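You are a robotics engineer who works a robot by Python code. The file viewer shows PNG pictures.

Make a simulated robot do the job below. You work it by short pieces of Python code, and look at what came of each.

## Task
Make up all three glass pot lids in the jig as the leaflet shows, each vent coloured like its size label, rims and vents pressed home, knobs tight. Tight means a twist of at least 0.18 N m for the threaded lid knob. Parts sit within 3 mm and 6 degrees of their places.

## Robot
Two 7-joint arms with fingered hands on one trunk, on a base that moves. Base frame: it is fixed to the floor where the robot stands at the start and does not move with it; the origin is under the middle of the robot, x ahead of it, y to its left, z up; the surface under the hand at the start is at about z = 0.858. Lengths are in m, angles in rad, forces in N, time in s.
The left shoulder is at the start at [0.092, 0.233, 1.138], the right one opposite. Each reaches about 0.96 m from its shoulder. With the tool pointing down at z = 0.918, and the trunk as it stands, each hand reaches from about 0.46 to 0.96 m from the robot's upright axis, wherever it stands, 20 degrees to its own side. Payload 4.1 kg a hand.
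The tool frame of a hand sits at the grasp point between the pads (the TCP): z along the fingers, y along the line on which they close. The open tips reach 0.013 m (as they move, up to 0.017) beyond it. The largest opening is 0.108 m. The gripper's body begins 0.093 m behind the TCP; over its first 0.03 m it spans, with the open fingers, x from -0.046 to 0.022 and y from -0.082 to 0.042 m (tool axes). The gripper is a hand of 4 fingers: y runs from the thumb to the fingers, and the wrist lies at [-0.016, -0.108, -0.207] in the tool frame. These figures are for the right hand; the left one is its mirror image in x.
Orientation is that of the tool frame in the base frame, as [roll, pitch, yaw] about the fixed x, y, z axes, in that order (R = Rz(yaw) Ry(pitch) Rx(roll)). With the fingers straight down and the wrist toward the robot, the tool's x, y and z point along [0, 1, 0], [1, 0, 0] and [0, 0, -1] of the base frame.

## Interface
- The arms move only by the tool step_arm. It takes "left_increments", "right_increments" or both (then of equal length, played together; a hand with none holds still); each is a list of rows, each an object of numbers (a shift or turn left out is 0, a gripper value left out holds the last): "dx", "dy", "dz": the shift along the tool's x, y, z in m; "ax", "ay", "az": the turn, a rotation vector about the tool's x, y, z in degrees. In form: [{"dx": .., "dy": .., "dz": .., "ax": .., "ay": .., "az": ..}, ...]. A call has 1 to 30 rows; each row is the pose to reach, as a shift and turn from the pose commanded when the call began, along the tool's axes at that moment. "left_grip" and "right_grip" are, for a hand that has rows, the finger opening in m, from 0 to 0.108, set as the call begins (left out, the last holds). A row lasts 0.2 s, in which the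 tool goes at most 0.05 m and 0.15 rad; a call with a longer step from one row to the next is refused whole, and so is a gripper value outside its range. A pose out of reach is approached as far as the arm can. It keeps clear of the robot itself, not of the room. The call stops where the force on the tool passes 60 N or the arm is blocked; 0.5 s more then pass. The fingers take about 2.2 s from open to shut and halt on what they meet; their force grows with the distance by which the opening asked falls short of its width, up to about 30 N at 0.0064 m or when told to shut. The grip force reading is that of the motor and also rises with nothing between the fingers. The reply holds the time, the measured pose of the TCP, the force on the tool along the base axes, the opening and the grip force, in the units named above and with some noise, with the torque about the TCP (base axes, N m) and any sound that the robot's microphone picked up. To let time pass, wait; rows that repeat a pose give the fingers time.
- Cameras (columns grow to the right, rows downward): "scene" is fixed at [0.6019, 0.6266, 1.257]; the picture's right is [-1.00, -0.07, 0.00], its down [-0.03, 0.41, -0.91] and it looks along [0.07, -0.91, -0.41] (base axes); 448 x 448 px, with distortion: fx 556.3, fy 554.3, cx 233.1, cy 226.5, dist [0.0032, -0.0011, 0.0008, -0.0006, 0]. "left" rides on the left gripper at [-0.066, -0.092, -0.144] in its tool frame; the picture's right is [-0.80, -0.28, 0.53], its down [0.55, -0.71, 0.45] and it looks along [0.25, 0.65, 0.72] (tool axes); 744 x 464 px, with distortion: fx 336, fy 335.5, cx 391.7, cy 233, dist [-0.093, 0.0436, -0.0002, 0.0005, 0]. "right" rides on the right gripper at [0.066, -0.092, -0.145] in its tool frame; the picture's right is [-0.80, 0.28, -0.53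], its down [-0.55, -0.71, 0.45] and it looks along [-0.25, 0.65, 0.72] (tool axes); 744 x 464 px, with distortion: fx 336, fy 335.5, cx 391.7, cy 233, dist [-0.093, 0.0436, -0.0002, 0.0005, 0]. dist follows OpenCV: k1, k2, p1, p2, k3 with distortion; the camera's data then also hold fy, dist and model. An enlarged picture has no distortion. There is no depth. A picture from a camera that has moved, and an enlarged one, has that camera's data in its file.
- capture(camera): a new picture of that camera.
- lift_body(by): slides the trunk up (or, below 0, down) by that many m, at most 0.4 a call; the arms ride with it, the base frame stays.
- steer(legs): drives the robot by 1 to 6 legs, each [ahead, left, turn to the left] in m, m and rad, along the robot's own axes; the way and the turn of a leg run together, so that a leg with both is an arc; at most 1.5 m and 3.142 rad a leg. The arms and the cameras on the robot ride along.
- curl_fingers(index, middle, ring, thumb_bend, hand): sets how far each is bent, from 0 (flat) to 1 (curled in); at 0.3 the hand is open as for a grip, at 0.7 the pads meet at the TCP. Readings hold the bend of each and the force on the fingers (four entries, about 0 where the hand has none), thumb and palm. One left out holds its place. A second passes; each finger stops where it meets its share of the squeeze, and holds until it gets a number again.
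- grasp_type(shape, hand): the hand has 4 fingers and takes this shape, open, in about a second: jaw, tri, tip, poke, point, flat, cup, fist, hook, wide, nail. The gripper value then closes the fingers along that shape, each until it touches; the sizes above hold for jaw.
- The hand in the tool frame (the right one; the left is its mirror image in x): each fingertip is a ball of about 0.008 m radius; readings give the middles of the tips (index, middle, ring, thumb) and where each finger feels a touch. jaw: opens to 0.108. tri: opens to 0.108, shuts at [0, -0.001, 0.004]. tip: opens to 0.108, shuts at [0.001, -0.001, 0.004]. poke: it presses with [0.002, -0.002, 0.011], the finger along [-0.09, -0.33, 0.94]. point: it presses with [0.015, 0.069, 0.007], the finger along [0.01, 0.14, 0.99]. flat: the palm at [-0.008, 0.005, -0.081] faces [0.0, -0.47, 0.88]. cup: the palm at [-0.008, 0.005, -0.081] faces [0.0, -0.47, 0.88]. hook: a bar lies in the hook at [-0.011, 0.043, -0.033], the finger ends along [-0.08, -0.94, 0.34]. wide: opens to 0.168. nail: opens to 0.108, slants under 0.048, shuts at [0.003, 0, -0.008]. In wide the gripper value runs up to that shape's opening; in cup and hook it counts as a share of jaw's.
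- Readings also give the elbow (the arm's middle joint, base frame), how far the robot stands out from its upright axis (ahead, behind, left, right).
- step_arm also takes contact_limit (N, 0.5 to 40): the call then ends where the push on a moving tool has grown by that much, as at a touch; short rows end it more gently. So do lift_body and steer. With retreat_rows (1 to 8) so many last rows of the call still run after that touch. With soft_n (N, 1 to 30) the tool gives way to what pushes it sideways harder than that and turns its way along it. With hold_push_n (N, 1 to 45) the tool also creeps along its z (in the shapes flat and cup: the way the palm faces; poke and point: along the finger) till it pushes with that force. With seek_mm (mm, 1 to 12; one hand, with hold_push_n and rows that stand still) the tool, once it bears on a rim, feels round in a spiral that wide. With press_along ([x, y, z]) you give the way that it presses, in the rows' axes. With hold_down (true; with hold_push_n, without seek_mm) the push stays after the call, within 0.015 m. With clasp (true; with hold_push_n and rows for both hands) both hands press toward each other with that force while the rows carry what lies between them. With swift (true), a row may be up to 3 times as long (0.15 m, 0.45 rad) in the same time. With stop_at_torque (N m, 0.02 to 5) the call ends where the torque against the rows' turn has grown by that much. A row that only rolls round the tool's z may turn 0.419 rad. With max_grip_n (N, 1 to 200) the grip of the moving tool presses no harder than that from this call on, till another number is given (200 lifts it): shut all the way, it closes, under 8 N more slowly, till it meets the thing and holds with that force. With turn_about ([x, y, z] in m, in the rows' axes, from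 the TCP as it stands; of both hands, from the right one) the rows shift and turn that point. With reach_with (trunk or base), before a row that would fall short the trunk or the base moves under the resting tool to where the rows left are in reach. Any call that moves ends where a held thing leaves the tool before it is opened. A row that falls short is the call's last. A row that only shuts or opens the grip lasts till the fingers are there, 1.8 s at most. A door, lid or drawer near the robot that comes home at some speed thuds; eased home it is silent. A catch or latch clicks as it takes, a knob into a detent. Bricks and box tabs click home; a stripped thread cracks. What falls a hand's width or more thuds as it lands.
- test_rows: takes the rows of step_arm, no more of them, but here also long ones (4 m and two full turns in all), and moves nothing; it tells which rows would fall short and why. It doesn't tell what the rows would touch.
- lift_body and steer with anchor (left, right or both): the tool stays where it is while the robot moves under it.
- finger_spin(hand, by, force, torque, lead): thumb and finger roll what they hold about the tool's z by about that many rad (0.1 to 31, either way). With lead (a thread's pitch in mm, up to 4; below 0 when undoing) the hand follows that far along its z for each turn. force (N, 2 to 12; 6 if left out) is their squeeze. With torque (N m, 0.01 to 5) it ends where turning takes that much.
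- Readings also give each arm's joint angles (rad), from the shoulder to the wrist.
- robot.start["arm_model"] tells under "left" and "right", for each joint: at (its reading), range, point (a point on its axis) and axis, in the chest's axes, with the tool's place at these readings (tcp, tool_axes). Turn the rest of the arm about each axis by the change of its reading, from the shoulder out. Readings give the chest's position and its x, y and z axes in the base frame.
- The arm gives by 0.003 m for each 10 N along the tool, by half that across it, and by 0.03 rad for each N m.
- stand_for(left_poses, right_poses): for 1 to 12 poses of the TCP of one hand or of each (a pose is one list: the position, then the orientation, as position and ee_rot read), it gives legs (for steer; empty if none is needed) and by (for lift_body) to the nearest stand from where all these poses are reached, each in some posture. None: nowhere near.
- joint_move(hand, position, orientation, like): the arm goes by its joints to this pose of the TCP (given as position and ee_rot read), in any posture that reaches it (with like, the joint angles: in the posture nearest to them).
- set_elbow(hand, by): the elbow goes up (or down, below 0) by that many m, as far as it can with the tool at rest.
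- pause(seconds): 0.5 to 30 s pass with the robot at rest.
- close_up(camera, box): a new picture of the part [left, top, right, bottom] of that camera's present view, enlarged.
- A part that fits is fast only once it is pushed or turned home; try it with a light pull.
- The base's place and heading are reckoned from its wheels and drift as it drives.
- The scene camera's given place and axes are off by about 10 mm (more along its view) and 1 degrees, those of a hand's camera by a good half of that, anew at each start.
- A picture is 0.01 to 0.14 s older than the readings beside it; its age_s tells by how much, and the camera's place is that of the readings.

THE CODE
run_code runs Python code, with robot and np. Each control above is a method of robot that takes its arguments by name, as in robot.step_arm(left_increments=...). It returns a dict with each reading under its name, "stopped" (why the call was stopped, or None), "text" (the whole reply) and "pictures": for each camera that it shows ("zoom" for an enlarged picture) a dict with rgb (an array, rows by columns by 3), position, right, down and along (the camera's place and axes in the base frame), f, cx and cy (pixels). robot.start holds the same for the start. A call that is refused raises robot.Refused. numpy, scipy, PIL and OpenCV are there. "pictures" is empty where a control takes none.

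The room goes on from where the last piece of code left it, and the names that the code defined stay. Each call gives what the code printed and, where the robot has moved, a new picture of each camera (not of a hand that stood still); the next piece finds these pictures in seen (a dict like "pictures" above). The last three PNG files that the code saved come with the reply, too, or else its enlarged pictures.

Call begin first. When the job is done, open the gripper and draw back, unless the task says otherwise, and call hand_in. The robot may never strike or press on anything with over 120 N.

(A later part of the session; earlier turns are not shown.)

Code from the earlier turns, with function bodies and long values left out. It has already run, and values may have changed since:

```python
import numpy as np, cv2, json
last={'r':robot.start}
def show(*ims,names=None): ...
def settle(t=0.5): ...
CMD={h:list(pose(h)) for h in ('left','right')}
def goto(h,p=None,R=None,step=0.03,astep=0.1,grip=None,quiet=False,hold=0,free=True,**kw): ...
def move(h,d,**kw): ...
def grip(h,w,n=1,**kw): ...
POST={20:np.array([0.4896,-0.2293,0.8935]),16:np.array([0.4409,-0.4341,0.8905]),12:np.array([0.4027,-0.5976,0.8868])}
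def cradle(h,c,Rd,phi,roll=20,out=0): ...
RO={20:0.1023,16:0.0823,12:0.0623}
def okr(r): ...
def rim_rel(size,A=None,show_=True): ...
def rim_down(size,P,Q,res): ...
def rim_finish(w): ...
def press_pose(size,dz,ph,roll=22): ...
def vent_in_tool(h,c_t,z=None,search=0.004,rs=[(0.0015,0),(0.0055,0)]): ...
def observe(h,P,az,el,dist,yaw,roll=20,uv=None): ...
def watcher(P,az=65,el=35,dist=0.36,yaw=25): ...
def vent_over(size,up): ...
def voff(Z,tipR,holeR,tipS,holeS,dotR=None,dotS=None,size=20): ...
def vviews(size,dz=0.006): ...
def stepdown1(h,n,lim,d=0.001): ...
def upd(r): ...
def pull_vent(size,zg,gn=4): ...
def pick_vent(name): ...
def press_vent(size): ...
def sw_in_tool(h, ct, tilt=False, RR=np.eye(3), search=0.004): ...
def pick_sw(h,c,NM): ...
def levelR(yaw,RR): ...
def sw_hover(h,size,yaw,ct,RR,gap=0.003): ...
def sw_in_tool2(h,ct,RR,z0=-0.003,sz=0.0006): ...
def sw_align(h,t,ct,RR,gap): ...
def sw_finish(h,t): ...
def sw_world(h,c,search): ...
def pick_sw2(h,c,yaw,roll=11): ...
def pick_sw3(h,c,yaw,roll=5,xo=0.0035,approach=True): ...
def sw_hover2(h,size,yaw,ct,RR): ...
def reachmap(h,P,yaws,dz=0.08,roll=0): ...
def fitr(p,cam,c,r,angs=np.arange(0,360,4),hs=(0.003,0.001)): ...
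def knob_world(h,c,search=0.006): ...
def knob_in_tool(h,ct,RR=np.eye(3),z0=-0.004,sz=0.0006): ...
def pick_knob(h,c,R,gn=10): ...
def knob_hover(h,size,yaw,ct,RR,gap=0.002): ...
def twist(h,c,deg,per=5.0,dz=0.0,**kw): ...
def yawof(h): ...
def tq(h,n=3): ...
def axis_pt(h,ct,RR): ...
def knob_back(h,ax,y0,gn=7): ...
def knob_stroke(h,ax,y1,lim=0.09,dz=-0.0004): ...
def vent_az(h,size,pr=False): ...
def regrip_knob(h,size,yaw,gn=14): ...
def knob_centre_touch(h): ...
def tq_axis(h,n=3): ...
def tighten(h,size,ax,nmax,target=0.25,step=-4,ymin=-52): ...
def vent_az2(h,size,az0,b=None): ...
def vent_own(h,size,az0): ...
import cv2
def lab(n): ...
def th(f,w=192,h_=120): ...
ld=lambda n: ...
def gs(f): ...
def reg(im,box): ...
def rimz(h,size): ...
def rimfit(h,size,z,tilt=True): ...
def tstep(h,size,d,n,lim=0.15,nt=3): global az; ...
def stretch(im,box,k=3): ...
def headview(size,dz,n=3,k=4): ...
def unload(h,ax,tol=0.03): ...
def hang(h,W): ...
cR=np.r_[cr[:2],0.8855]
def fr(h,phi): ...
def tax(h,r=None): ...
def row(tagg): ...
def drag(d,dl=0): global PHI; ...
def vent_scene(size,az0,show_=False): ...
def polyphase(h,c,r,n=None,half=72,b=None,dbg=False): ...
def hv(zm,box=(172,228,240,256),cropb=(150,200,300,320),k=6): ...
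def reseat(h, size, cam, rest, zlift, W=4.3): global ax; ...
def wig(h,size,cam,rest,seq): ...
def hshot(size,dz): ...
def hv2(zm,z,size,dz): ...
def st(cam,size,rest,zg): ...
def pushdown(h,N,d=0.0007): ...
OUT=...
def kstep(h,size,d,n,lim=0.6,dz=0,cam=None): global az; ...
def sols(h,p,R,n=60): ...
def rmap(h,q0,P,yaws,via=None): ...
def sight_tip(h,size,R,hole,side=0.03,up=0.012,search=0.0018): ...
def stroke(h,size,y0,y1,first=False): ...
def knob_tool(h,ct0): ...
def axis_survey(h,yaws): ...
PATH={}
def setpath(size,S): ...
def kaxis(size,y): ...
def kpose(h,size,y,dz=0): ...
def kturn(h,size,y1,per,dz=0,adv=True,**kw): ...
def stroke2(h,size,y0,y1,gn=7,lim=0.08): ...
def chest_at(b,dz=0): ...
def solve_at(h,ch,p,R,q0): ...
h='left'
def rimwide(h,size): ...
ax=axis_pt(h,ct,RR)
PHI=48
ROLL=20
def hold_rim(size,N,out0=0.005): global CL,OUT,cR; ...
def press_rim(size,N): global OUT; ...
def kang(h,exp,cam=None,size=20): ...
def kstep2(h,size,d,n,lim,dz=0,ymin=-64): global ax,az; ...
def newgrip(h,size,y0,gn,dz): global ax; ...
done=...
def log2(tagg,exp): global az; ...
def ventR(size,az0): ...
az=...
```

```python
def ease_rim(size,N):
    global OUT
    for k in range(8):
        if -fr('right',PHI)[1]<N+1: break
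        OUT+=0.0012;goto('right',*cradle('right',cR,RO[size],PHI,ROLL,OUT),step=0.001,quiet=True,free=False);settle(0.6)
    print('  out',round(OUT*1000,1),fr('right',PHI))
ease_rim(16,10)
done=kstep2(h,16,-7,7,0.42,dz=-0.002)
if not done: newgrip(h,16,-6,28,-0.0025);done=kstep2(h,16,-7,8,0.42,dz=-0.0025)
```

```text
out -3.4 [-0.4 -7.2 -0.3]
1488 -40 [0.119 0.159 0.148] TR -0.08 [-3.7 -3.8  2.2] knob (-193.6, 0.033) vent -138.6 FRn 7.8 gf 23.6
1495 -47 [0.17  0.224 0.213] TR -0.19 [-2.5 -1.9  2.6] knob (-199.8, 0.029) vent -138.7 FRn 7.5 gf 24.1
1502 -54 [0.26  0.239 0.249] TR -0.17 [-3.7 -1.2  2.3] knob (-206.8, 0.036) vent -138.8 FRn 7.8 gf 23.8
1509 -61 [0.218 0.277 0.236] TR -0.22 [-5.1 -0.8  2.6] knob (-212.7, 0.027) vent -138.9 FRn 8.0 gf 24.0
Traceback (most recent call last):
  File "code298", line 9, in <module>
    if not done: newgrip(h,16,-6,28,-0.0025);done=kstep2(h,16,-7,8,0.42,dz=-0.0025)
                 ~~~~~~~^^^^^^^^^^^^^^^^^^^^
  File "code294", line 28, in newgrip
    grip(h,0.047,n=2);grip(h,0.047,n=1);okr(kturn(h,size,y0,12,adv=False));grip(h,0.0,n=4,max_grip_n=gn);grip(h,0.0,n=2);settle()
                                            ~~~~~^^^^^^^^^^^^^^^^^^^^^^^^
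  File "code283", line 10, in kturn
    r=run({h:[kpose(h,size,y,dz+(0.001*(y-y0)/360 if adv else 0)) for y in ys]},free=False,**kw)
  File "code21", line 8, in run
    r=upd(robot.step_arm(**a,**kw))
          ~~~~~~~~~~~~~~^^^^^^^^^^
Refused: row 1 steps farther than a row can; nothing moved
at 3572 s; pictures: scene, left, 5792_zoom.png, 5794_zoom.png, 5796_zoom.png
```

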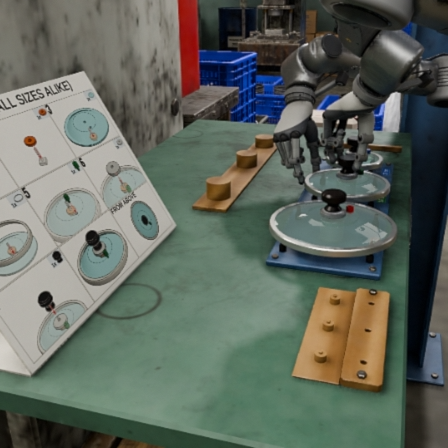

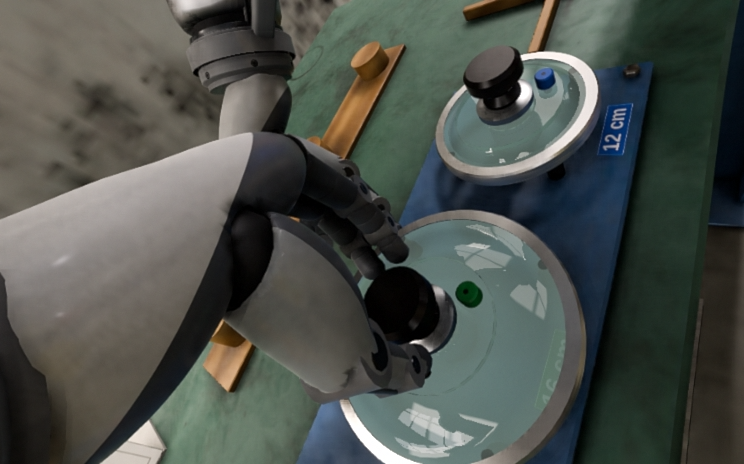

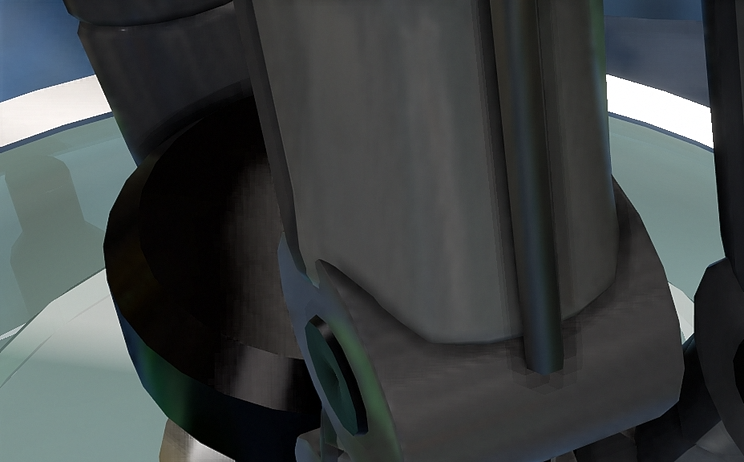

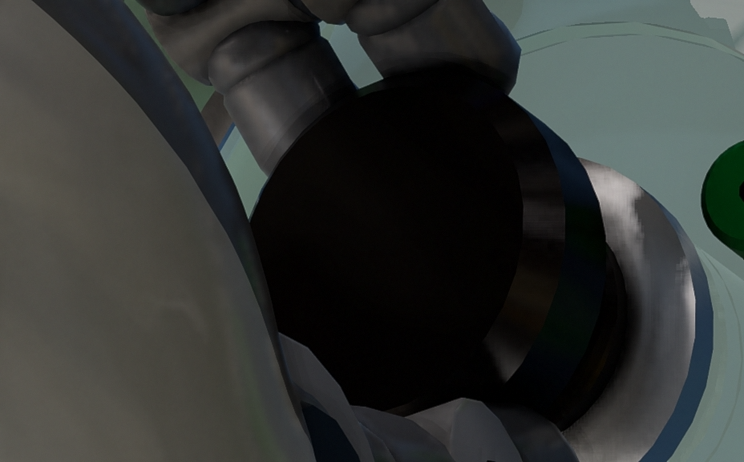

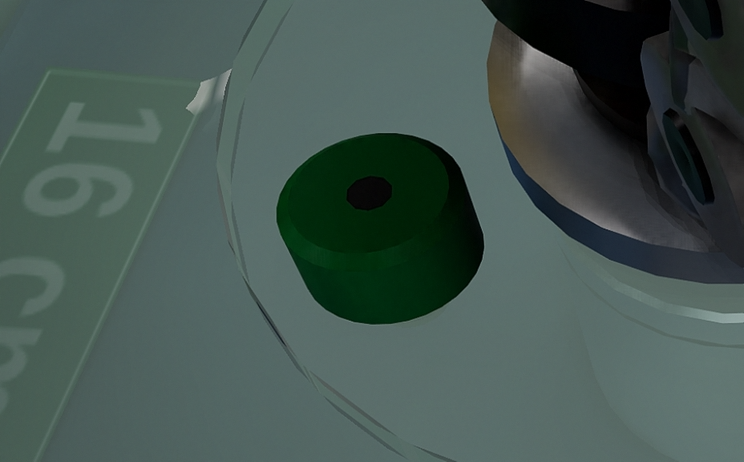

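```python
def newgrip(h,size,y0,gn,dz):
    global ax
    T=tq_axis(h,2)[0] if last['r'][h+'_gripper_force']>3 else 0
    if T>0.06: okr(kturn(h,size,yawof(h)+T/0.06,1.5,dz=dz,adv=False))
    grip(h,0.047,n=2);grip(h,0.047,n=1);okr(kturn(h,size,y0,8,adv=False));grip(h,0.0,n=4,max_grip_n=gn);grip(h,0.0,n=2);settle()
    okr(goto(h,*kpose(h,size,y0,dz),step=0.0007,quiet=True,free=False));settle();ax=kaxis(size,y0);print('  grip',last['r'][h+'_mean force'],last['r'][h+'_gripper_force'],kang(h,0,size=size))
PATH[16]['x'][-1]-=0.0008
press_rim(16,9.5)
newgrip(h,16,-6,28,-0.0028);done=kstep2(h,16,-7,8,0.42,dz=-0.0028)
```

```text
out -4.6 [ -0.1 -10.3   0.6] [5.4, 0.0, 0.0, 0.0, 4.3, 0.0] (array([ 0.4388, -0.4318,  0.8885]), array([-0.1, -0.3]))
  grip [-2.03, 1.67, 7.44] 28.4 (-211.7, 0.033)
1516 -13 [0.27 0.25 0.26] TR -0.14 [-2.1  1.6  6.9] knob (-216.1, 0.029) vent -138.0 FRn 10.6 gf 27.8
1523 -20 [0.269 0.219 0.229] TR -0.15 [-2.5  1.6  5. ] knob (-222.6, 0.036) vent -138.3 FRn 10.4 gf 28.6
1530 -27 [0.372 0.332 0.312] TR -0.18 [0.2 2.5 4.9] knob (-228.1, 0.031) vent -138.6 FRn 9.8 gf 27.7
1537 -34 [0.321 0.391 0.33 ] TR -0.23 [-0.5  0.7  4.1] knob (-235.6, 0.03) vent -138.7 FRn 10.1 gf 28.0
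1544 -41 [0.371 0.311 0.361] TR -0.23 [-3.3  3.   4.6] knob (-242.8, 0.032) vent -138.8 FRn 10.5 gf 28.2
1551 -48 [0.37  0.368 0.389] TR -0.3 [-1.1  3.3  4.7] knob (-248.9, 0.034) vent -139.0 FRn 10.0 gf 27.7
1558 -55 [0.439 0.438 0.44 ] TR -0.33 [-2.   4.8  4.5] knob (-256.0, 0.03) vent -139.0 FRn 10.6 gf 28.2
at 3599 s; pictures: scene, left, 5859_zoom.png, 5864_zoom.png, 5866_zoom.png
```

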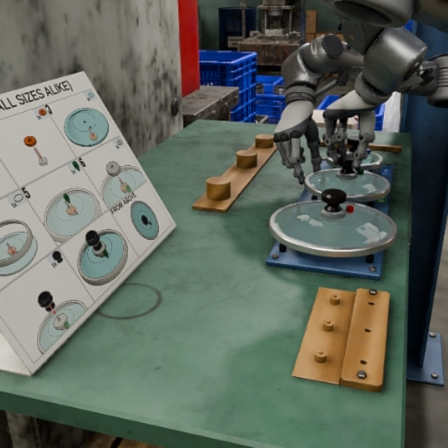

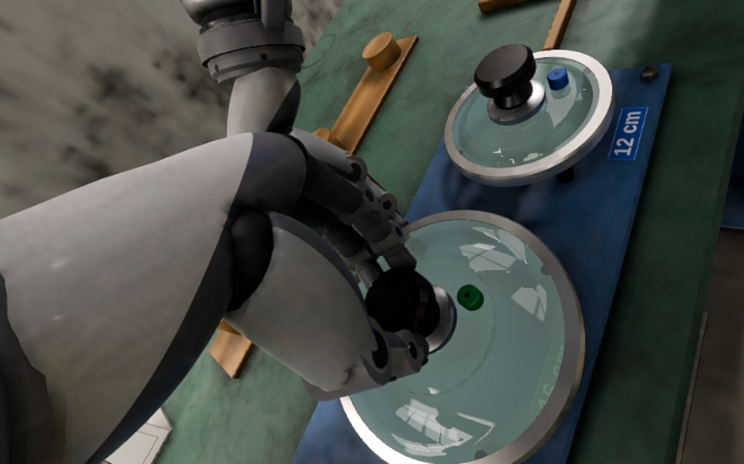

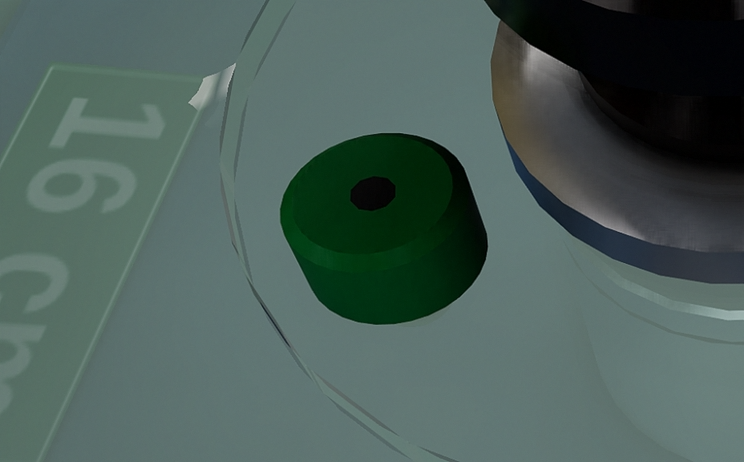

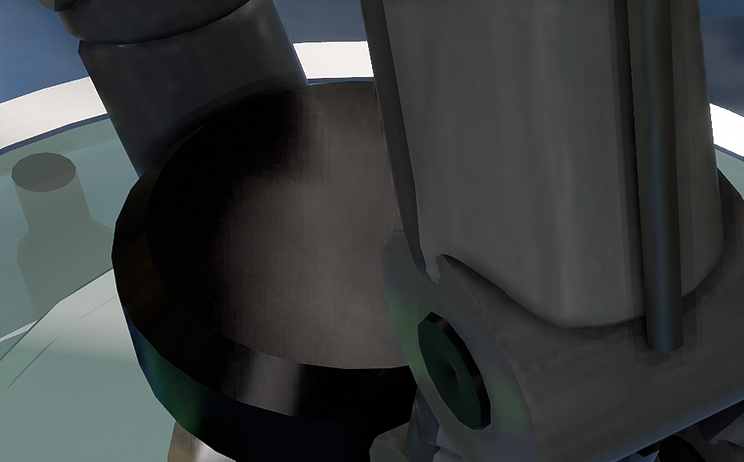

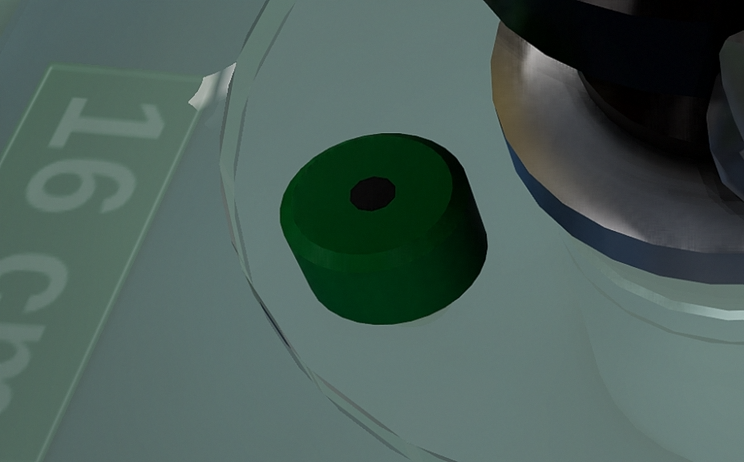

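```python
def release_rim(size):
    global OUT
    while OUT<0.009:
        OUT+=0.003
        for k in range(2):
            r=goto('right',*cradle('right',cR,RO[size],PHI,ROLL,OUT),step=0.001,quiet=True,free=False)
            if not r['stopped']: break
okr(kturn(h,16,yawof(h)+5.5,1.5,dz=-0.0028,adv=False));print(tq_axis(h,2)[:2])
release_rim(16);print(tq_axis(h,2)[:2],ventR(16,-139))
okr(goto(h,*kpose(h,16,yawof(h),0),step=0.001,quiet=True,free=False))
grip(h,0.05,n=2);grip(h,0.05,n=1);okr(kturn(h,16,-10,8,adv=False));settle()
print(rimfit('right',16,0.889)[:2],ventR(16,-139),rimfit('left',16,0.889)[:2],vent_own('left',16,-139))
ck=np.r_[POST[16][:2],0.9376];p0=polyphase('right',ck,0.017,32);settle(10);print(p0,polyphase('right',ck,0.017,32))
zm,zz=hshot(16,0.012);show(cv2.resize(zm.astype(np.uint8),None,fx=2,fy=2))
```

```text
(np.float64(0.015316323222601161), array([-0.77 ,  4.775,  4.795]))
  ! ['stopped in row 3 (right hand): the held thing left the tool; the commanded pose is now the measured one']
  ! ['stopped in row 4 (right hand): the held thing left the tool; the commanded pose is now the measured one']
(np.float64(0.020240701355373734), array([-0.11,  0.13,  0.09])) -137.3
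(array([ 0.44  , -0.4327,  0.8888]), array([-0.3, -0.4])) -137.9 (array([ 0.4394, -0.4326,  0.8893]), array([0.2, 0.1])) (np.float64(-138.6), np.float64(30.9), np.float64(0.87))
(4.0, 0.031) (4.0, 0.031)
at 3627 s; pictures: scene, right, left, show0.png
```

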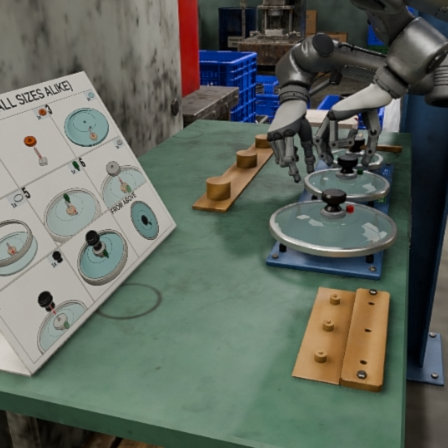

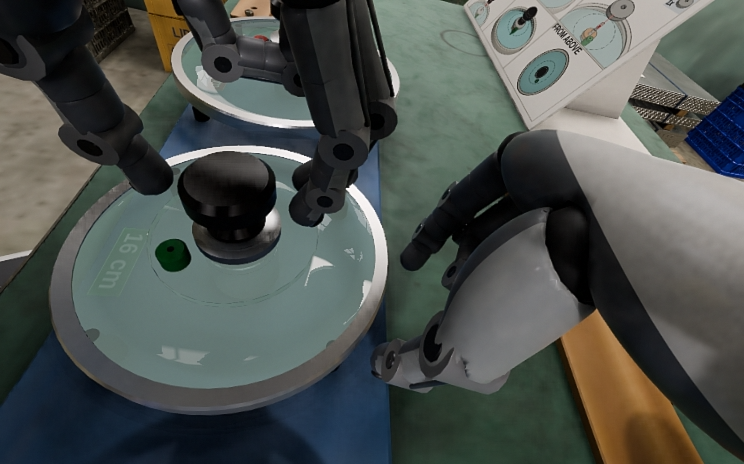

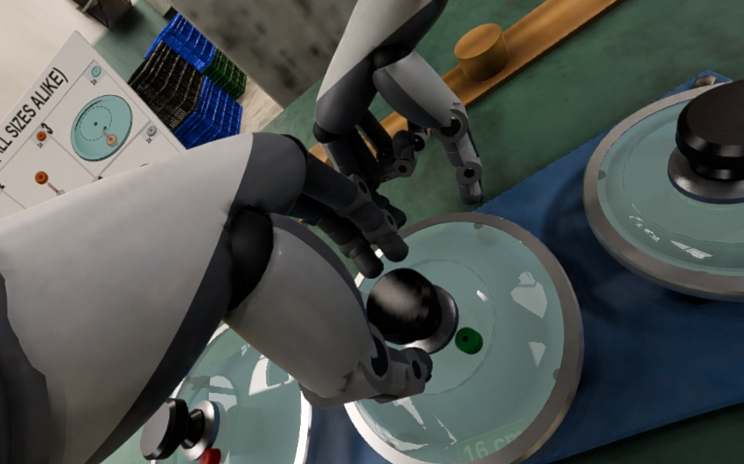

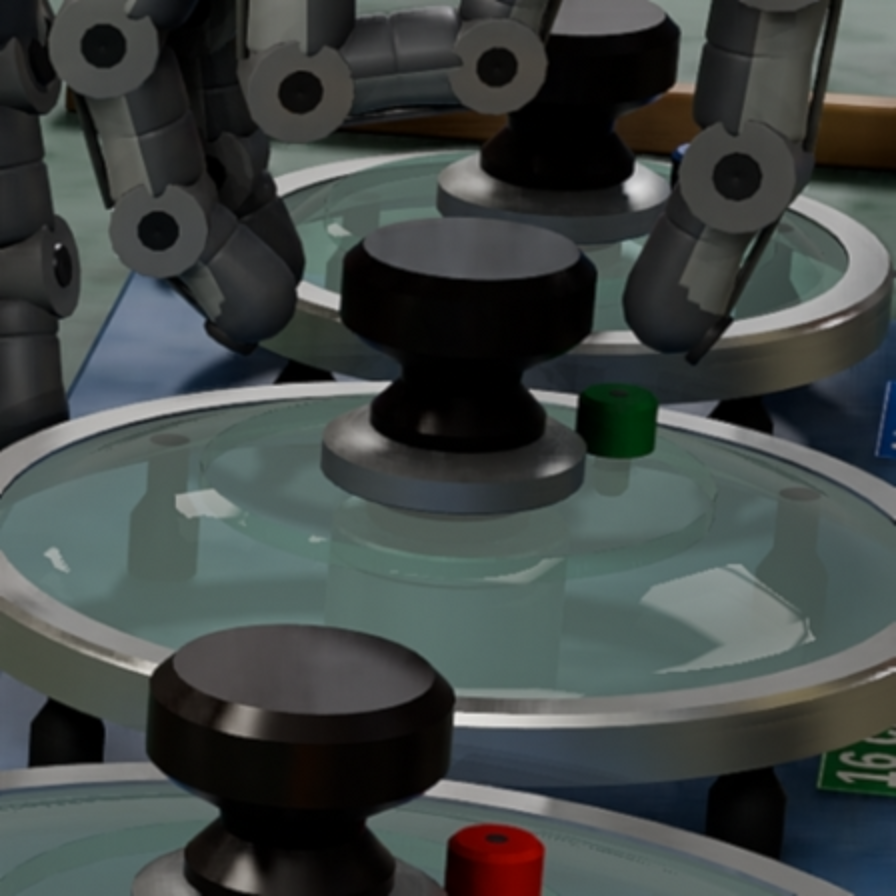

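```python
def play(h,size,y0,lim=0.17,az0=-139):
    global az
    newgrip(h,size,y0,18,0.0003);az=az0;ends=[]
    for d in (2.0,-2.0):
        for k in range(9):
            okr(kturn(h,size,yawof(h)+d,1.0,dz=0.0003,adv=False));T,Fm,rr=tq_axis(h,2);az=ventR(size,az);print('  ',round(yawof(h)),round(T,3),Fm.round(1),az)
            if -np.sign(d)*T>lim: break
        ends.append(az)
    return ends
ends=play(h,16,-22);print(ends)
```

```text
grip [-0.66, 0.6, 0.2] 17.7 (-254.0, 0.032)
   -20 -0.006 [ 0.5 -0.2  0.1] -135.8
   -18 -0.056 [0.4 1.9 0. ] -134.1
   -16 -0.085 [-0.1  2.  -0.2] -133.0
   -14 -0.15 [2.  1.8 0.3] -131.6
   -12 -0.132 [0. 2. 0.] -129.9
   -10 -0.152 [ 2.2  2.  -0. ] -128.4
   -8 -0.171 [-0.4  1.8 -0. ] -127.3
   -10 -0.035 [-0.4  2.  -0.1] -128.2
   -12 -0.013 [-0.4  1.6 -0.1] -129.6
   -14 -0.014 [0.5 0.6 0.1] -131.0
   -16 0.046 [-0.3  0.6 -0.1] -132.5
   -18 0.048 [0.6 1.8 0.2] -134.6
   -20 0.023 [0.  1.8 0.4] -136.6
   -22 0.091 [ 2.3  1.4 -0.1] -137.7
   -24 0.148 [2.2 3.8 0.2] -138.9
   -26 0.125 [ 0.9  2.8 -0. ] -140.9
[-127.3, -140.9]
at 3665 s; pictures: scene, left, 5985_zoom.png, 5990_zoom.png, 5995_zoom.png
```

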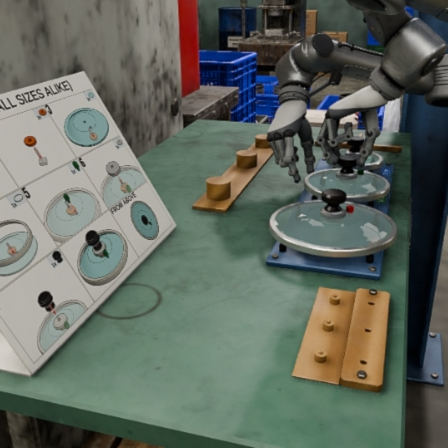

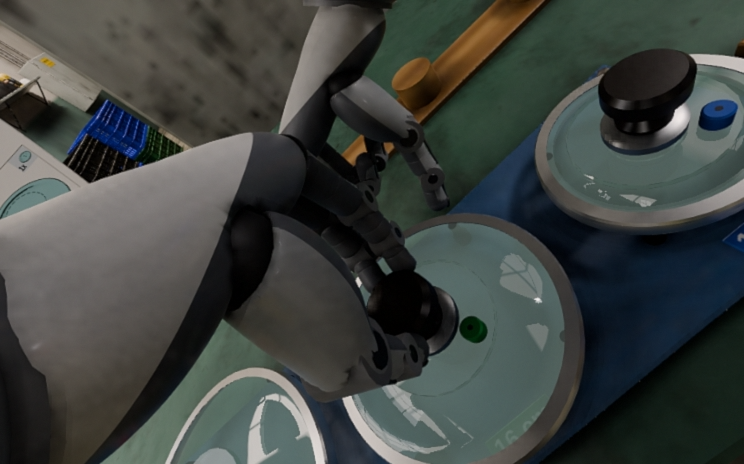

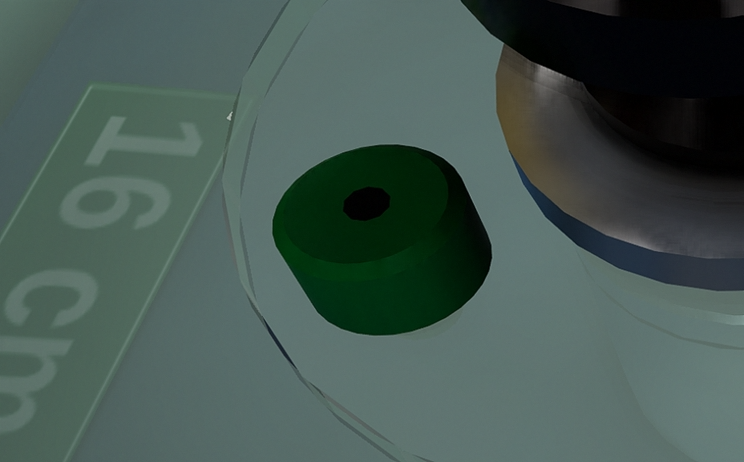

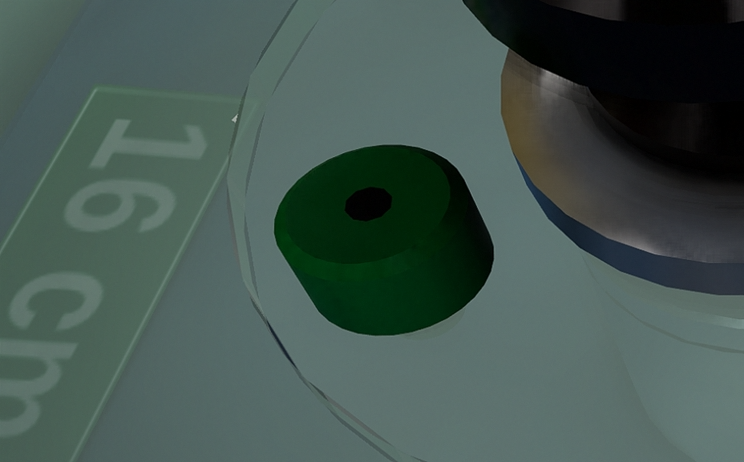

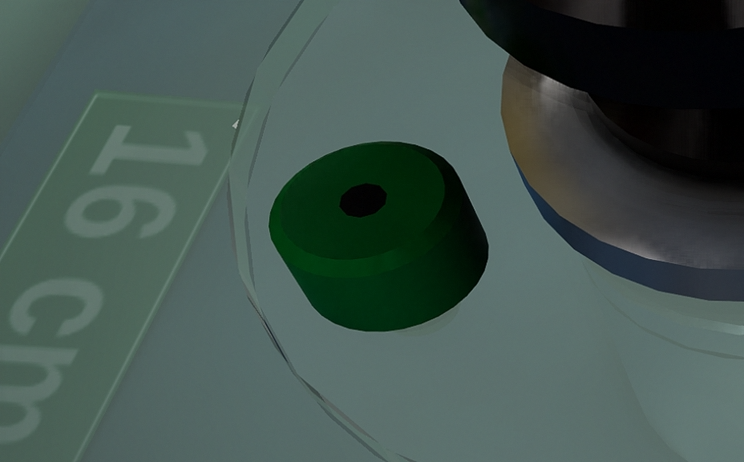

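```python
def slip(h,size,az_t,gn=22,dz=-0.0012,step=7,lim=0.52,ylo=-62,yhi=-6,nmax=30):
    global az,ax
    sg=np.sign(az_t-az);fresh=False
    for k in range(nmax):
        if (az_t-az)*sg<1.0: return True
        d=sg*min(step,max(2.5,abs(az_t-az)*1.1))
        if not ylo<=yawof(h)+d<=yhi or last['r'][h+'_gripper_force']<gn*0.5:
            T=tq_axis(h,2)[0] if last['r'][h+'_gripper_force']>3 else 0
            if T<-0.06: okr(kturn(h,size,yawof(h)+T/0.06,1.5,dz=dz,adv=False))
            newgrip(h,size,ylo if sg>0 else yhi,gn,dz)
        okr(kturn(h,size,yawof(h)+d,1.6,dz=dz))
        ax=kaxis(size,yawof(h));off=CMD[h][1]@knob_centre_touch(h)
        tt=lambda: last['r'][h+'_wrist_torque'][2]-np.cross(off,last['r'].get(h+'_mean force',last['r'][h+'_ft_force']))[2]
        t0=tt();settle();t1=tt();ka=kang(h,d*0.8,size=size);az=ventR(size,az+d*0.5)
        print(round(yawof(h)),np.round([t0,t1],3),np.round(last['r'][h+'_mean force'],1),'knob',ka,'vent',az)
        if abs(t0+t1)/2>lim: return False
    return False
ax=kaxis(16,yawof(h));print(kang(h,-3,size=16));az=-141
newgrip(h,16,-62,22,-0.0012)
print(slip(h,16,-88))
```

```text
(-257.3, 0.032)
  grip [1.94, 1.35, 2.31] 22.0 (-254.5, 0.032)
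-55 [-0.064 -0.065] [2.  1.8 2.1] knob (np.float64(-249.4), 0.03) vent -133.7
-48 [-0.218 -0.189] [2.5 3.2 3. ] knob (np.float64(-243.3), 0.034) vent -127.9
-41 [-0.316 -0.256] [2.7 1.5 2.2] knob (np.float64(-237.1), 0.033) vent -123.9
-34 [-0.317 -0.274] [0.5 1.8 3.1] knob (np.float64(-230.8), 0.032) vent -121.8
-27 [-0.291 -0.26 ] [-0.2  4.2  3. ] knob (np.float64(-224.1), 0.031) vent -119.8
-20 [-0.246 -0.197] [2.1 2.1 2.6] knob (np.float64(-216.8), 0.035) vent -117.5
-13 [-0.212 -0.193] [1.6 3.9 1.3] knob (np.float64(-210.1), 0.029) vent -115.4
-6 [-0.214 -0.182] [-0.1  3.7  0.2] knob (np.float64(-203.5), 0.031) vent -111.0
  grip [2.22, 0.7, 0.59] 21.8 (np.float64(-204.8), 0.036)
-55 [-0.162 -0.172] [3.2 1.9 1.8] knob (np.float64(-200.0), 0.036) vent -108.3
-48 [-0.155 -0.125] [3.  1.  0.1] knob (np.float64(-192.9), 0.031) vent -105.9
-41 [-0.148 -0.138] [2.6 1.2 0.1] knob (np.float64(-185.5), 0.03) vent -104.1
-34 [-0.101 -0.14 ] [2.7 1.  0.2] knob (np.float64(-178.9), 0.033) vent -101.8
-27 [-0.148 -0.176] [2.6 1.2 0. ] knob (np.float64(-171.8), 0.035) vent -99.8
-20 [-0.076 -0.108] [2.  1.5 0.2] knob (np.float64(-165.4), 0.032) vent -98.0
-13 [-0.219 -0.209] [2.1 4.3 0.5] knob (np.float64(-159.6), 0.033) vent -96.1
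-6 [-0.197 -0.166] [2.4 3.8 0.6] knob (np.float64(-152.3), 0.032) vent -94.9
  grip [2.14, 2.87, 1.5] 21.9 (np.float64(-152.8), 0.033)
-55 [-0.191 -0.182] [2.9 2.  1.9] knob (np.float64(-147.5), 0.029) vent -94.2
-48 [-0.169 -0.2  ] [3.  4.5 2.3] knob (np.float64(-141.2), 0.03) vent -94.1
-41 [-0.152 -0.131] [2.4 4.7 2.4] knob (np.float64(-134.2), 0.031) vent -94.0
-35 [-0.117 -0.11 ] [2.2 4.3 2.9] knob (np.float64(-127.4), 0.033) vent -93.6
-29 [-0.129 -0.16 ] [2.4 4.1 2.6] knob (np.float64(-121.4), 0.032) vent -93.5
-23 [-0.163 -0.16 ] [1.8 4.6 2.3] knob (np.float64(-115.3), 0.032) vent -93.3
-17 [-0.071 -0.128] [2.9 4.5 2.3] knob (np.float64(-109.2), 0.033) vent -93.1
-11 [-0.1   -0.068] [0.5 4.9 2.8] knob (np.float64(-103.9), 0.033) vent -92.7
-6 [-0.094 -0.076] [1.6 7.  2.5] knob (np.float64(-98.2), 0.031) vent -92.6
  grip [-0.3, 0.99, 3.31] 22.3 (np.float64(-98.9), 0.03)
-57 [-0.094 -0.095] [2.1 1.1 2.3] knob (np.float64(-96.2), 0.033) vent -92.6
-52 [-0.142 -0.083] [2.4 0.8 2.3] knob (np.float64(-91.5), 0.033) vent -92.6
-47 [-0.09  -0.091] [2.  2.8 3.5] knob (np.float64(-86.9), 0.036) vent -92.1
-42 [-0.085 -0.063] [2.8 1.  2.8] knob (np.float64(-82.5), 0.035) vent -92.3
-38 [-0.082 -0.049] [2.7 3.2 2.8] knob (np.float64(-77.7), 0.032) vent -92.1
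False
at 3770 s; pictures: scene, left, 6234_zoom.png, 6238_zoom.png, 6240_zoom.png
```

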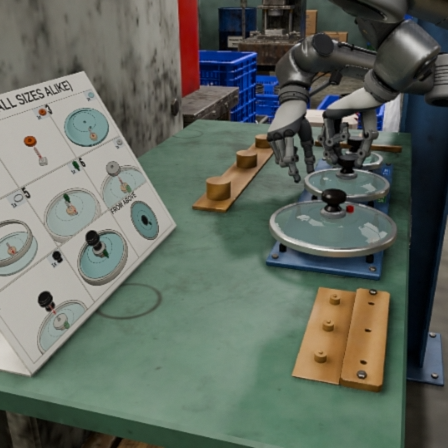

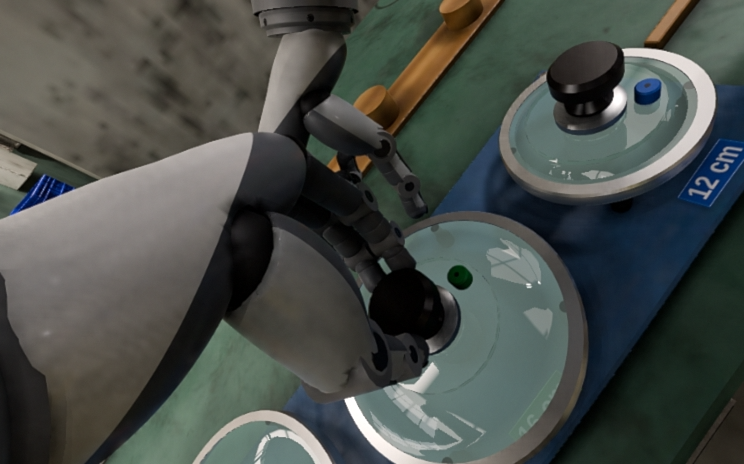

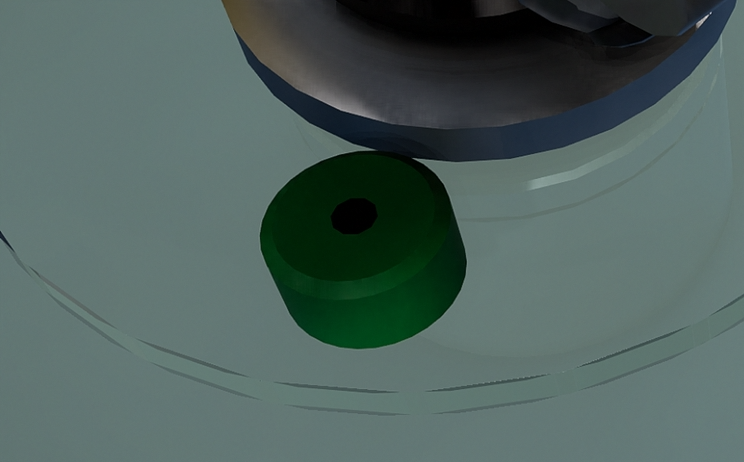

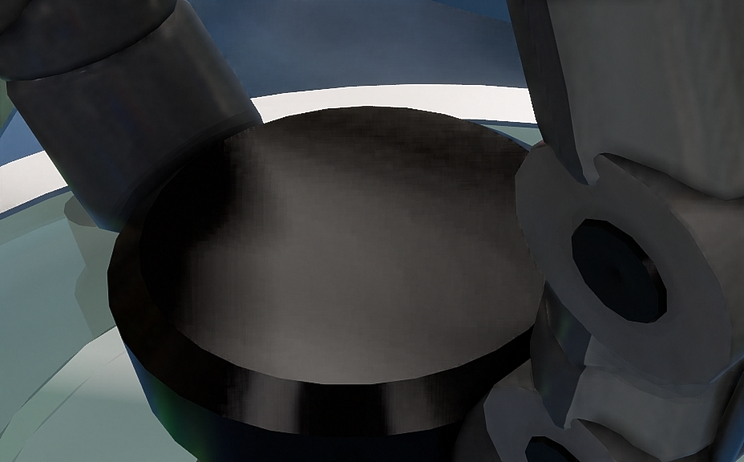

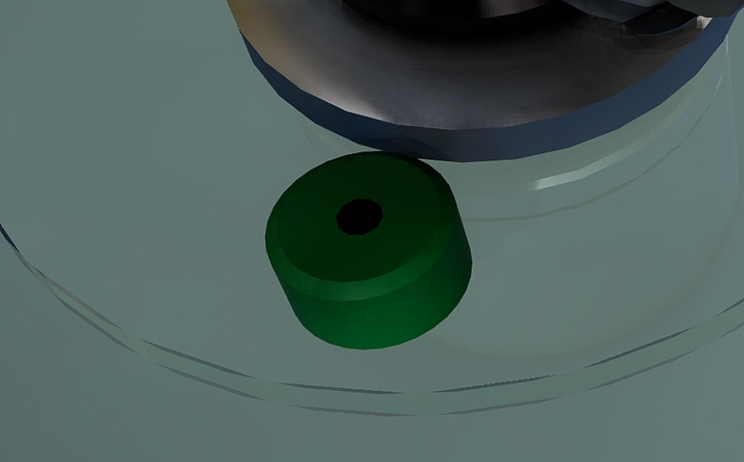

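```python
okr(kturn(h,16,yawof(h)-1,1.5,dz=-0.0005,adv=False));grip(h,0.047,n=2);grip(h,0.047,n=1)
zk=PATH[16]['z'];AXS=axis_survey(h,[-8,-25,-42,-60]) if False else None
OUT=0.004;okr(goto('right',*cradle('right',cR,RO[16],PHI,ROLL,OUT),step=0.001,quiet=True,free=False));press_rim(16,4)
PATH[16]['x'][-1]+=0.0004;PATH[16]['y'][-1]+=0.0008
newgrip(h,16,-6,18,-0.0012);done=kstep2(h,16,-8,7,0.45,dz=-0.0012)
newgrip(h,16,-6,24,-0.002);press_rim(16,6.5);done=kstep2(h,16,-8,7,0.45,dz=-0.002)
```

```text
out -0.8 [-0.  -5.1 -0.2] [2.4, 0.1, 0.1, 0.0, 2.3, 0.1] (array([ 0.4387, -0.4318,  0.8888]), array([-0.3, -0.4]))
  grip [0.47, 1.59, 2.46] 18.2 (np.float64(-81.3), 0.031)
1374 -14 [0.119 0.077 0.126] TR -0.01 [-0.6 -1.2  4.7] knob (np.float64(-87.9), 0.034) vent -92.6 FRn 4.7 gf 18.1
1382 -22 [0.071 0.029 0.041] TR -0.06 [-0.3  0.2  3. ] knob (np.float64(-97.1), 0.034) vent -92.7 FRn 4.6 gf 18.0
1390 -30 [0.16  0.108 0.119] TR -0.02 [ 0.2 -0.5  4.9] knob (np.float64(-104.4), 0.031) vent -92.7 FRn 5.3 gf 17.7
1398 -38 [0.152 0.124 0.113] TR -0.04 [-0.9 -1.8  2.5] knob (np.float64(-112.2), 0.032) vent -92.8 FRn 4.6 gf 18.4
1406 -46 [0.119 0.18  0.103] TR -0.02 [-1.3 -1.8  3. ] knob (np.float64(-119.8), 0.034) vent -92.7 FRn 4.7 gf 17.9
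1414 -54 [0.109 0.16  0.16 ] TR -0.04 [-0.7 -2.5  2.6] knob (np.float64(-128.1), 0.033) vent -92.8 FRn 4.1 gf 18.7
1422 -62 [0.133 0.1   0.092] TR -0.06 [-0.8 -1.9  2.6] knob (np.float64(-137.1), 0.029) vent -92.8 FRn 3.8 gf 18.7
  grip [-0.34, 1.26, 5.4] 24.8 (np.float64(-137.1), 0.033)
  out -2.0 [ 0.1 -6.6  0.1] [3.5, 0.1, 0.0, 0.0, 2.8, 0.1] (array([ 0.4389, -0.4319,  0.8888]), array([-0.1, -0.2]))
1430 -14 [0.09  0.06  0.079] TR -0.04 [ 0.9 -0.9  5. ] knob (np.float64(-145.5), 0.033) vent -92.4 FRn 6.2 gf 23.8
1438 -22 [0.233 0.223 0.212] TR -0.09 [ 1.2 -0.2  4.4] knob (np.float64(-152.1), 0.029) vent -92.8 FRn 6.1 gf 23.8
1446 -30 [0.259 0.258 0.238] TR -0.13 [-0.7 -0.4  4.9] knob (np.float64(-160.0), 0.032) vent -93.1 FRn 6.1 gf 23.9
1454 -38 [0.275 0.236 0.285] TR -0.09 [-1.2 -1.5  4.6] knob (np.float64(-167.8), 0.03) vent -93.1 FRn 6.7 gf 23.3
1462 -46 [0.165 0.156 0.114] TR -0.11 [-1.8 -1.2  5.1] knob (np.float64(-176.8), 0.029) vent -93.1 FRn 6.2 gf 24.1
1470 -54 [0.169 0.219 0.178] TR -0.15 [-1.5  0.7  4.5] knob (np.float64(-183.9), 0.031) vent -93.1 FRn 6.2 gf 24.0
1478 -62 [0.207 0.226 0.225] TR -0.12 [-1.  -2.   4.2] knob (np.float64(-192.4), 0.031) vent -93.2 FRn 5.5 gf 23.7
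at 3835 s; pictures: scene, right, left, 6373_zoom.png, 6378_zoom.png, 6380_zoom.png
```

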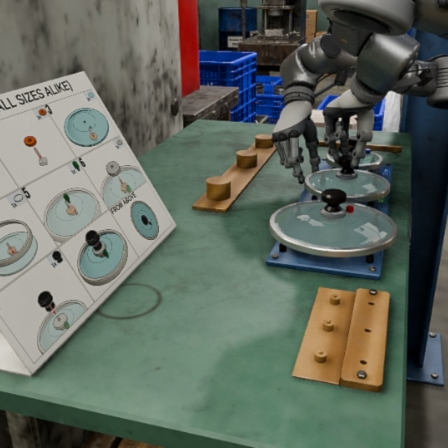

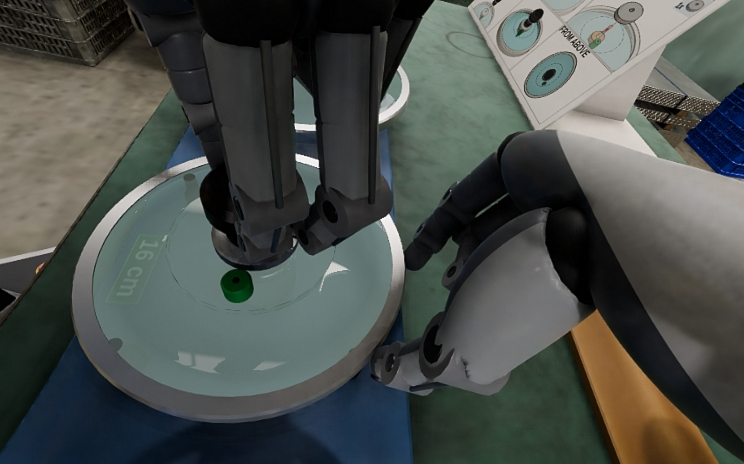

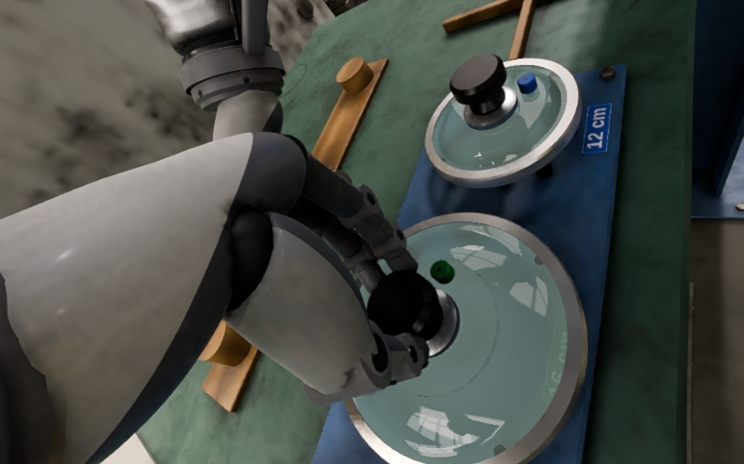

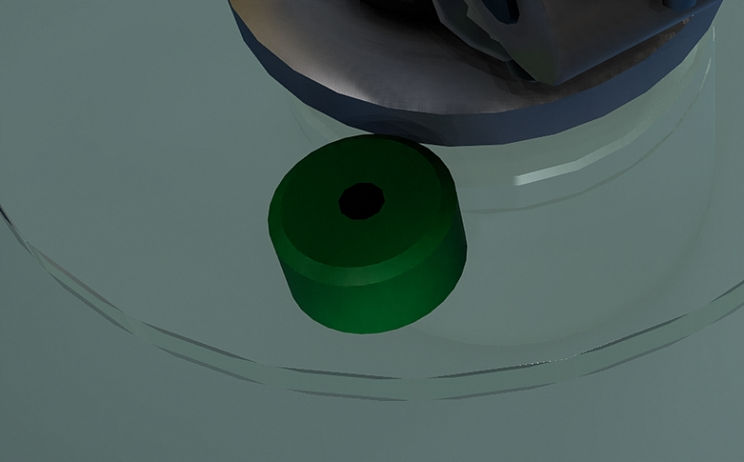

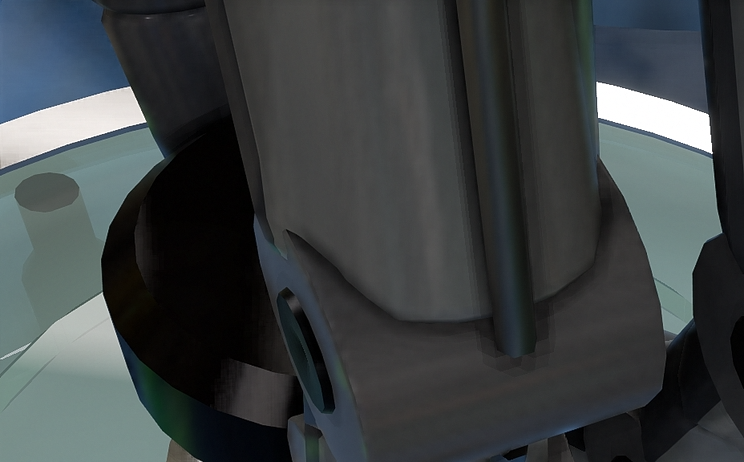

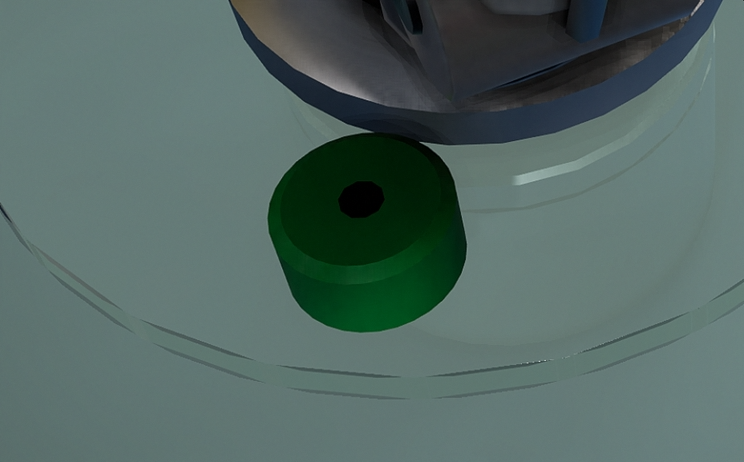

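```python
okr(kturn(h,16,yawof(h)+3,1.5,dz=-0.002,adv=False));release_rim(16)
okr(goto(h,*kpose(h,16,yawof(h),0),step=0.001,quiet=True,free=False))
newgrip(h,16,-25,20,0);v0=ventR(16,-93);REST16=rimfit('right',16,0.8888)[0];print(v0,REST16)
for k in range(8):
    move(h,[0,0,0.0008],quiet=True,free=False);T,Fm,rr=tq_axis(h,1);print('  ',k,Fm.round(1),round(T,3))
    if Fm[2]<-10: break
else:
    move(h,[0,0,0.014],step=0.002,quiet=True,free=False);print(tq_axis(h,2)[:2],rimfit('right',16,0.908)[:2])
zm,zz=hshot(16,0.018);show(cv2.resize(zm.astype(np.uint8),None,fx=2,fy=2),hv(zm,box=(185,232,255,262),cropb=(140,185,300,335)))
```

```text
! ['stopped in row 3 (right hand): the held thing left the tool; the commanded pose is now the measured one']
  ! ['stopped in row 2 (right hand): the held thing left the tool; the commanded pose is now the measured one']
  grip [0.25, 0.53, 0.71] 14.2 (np.float64(-191.8), 0.034)
-93.2 [ 0.4393 -0.4317  0.8892]
   0 [ 0.5 -0.6 -0. ] -0.01
   1 [-0.3  0.  -2.6] -0.011
   2 [ 0.3 -0.1 -2.6] -0.02
   3 [ 0.6 -0.3 -2.8] 0.059
   4 [ 0.1 -0.4 -3.4] 0.009
   5 [-0.  -0.1 -3.5] -0.02
   6 [-0.1 -0.2 -3. ] -0.01
   7 [ 0.3  0.3 -3.3] 0.011
(np.float64(-0.014424271280064623), array([ 0.215, -0.035, -2.735])) (array([ 0.4383, -0.4319,  0.9089]), array([0.5, 1.3]))
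at 3866 s; pictures: scene, right, left, show0.png, show1.png
```

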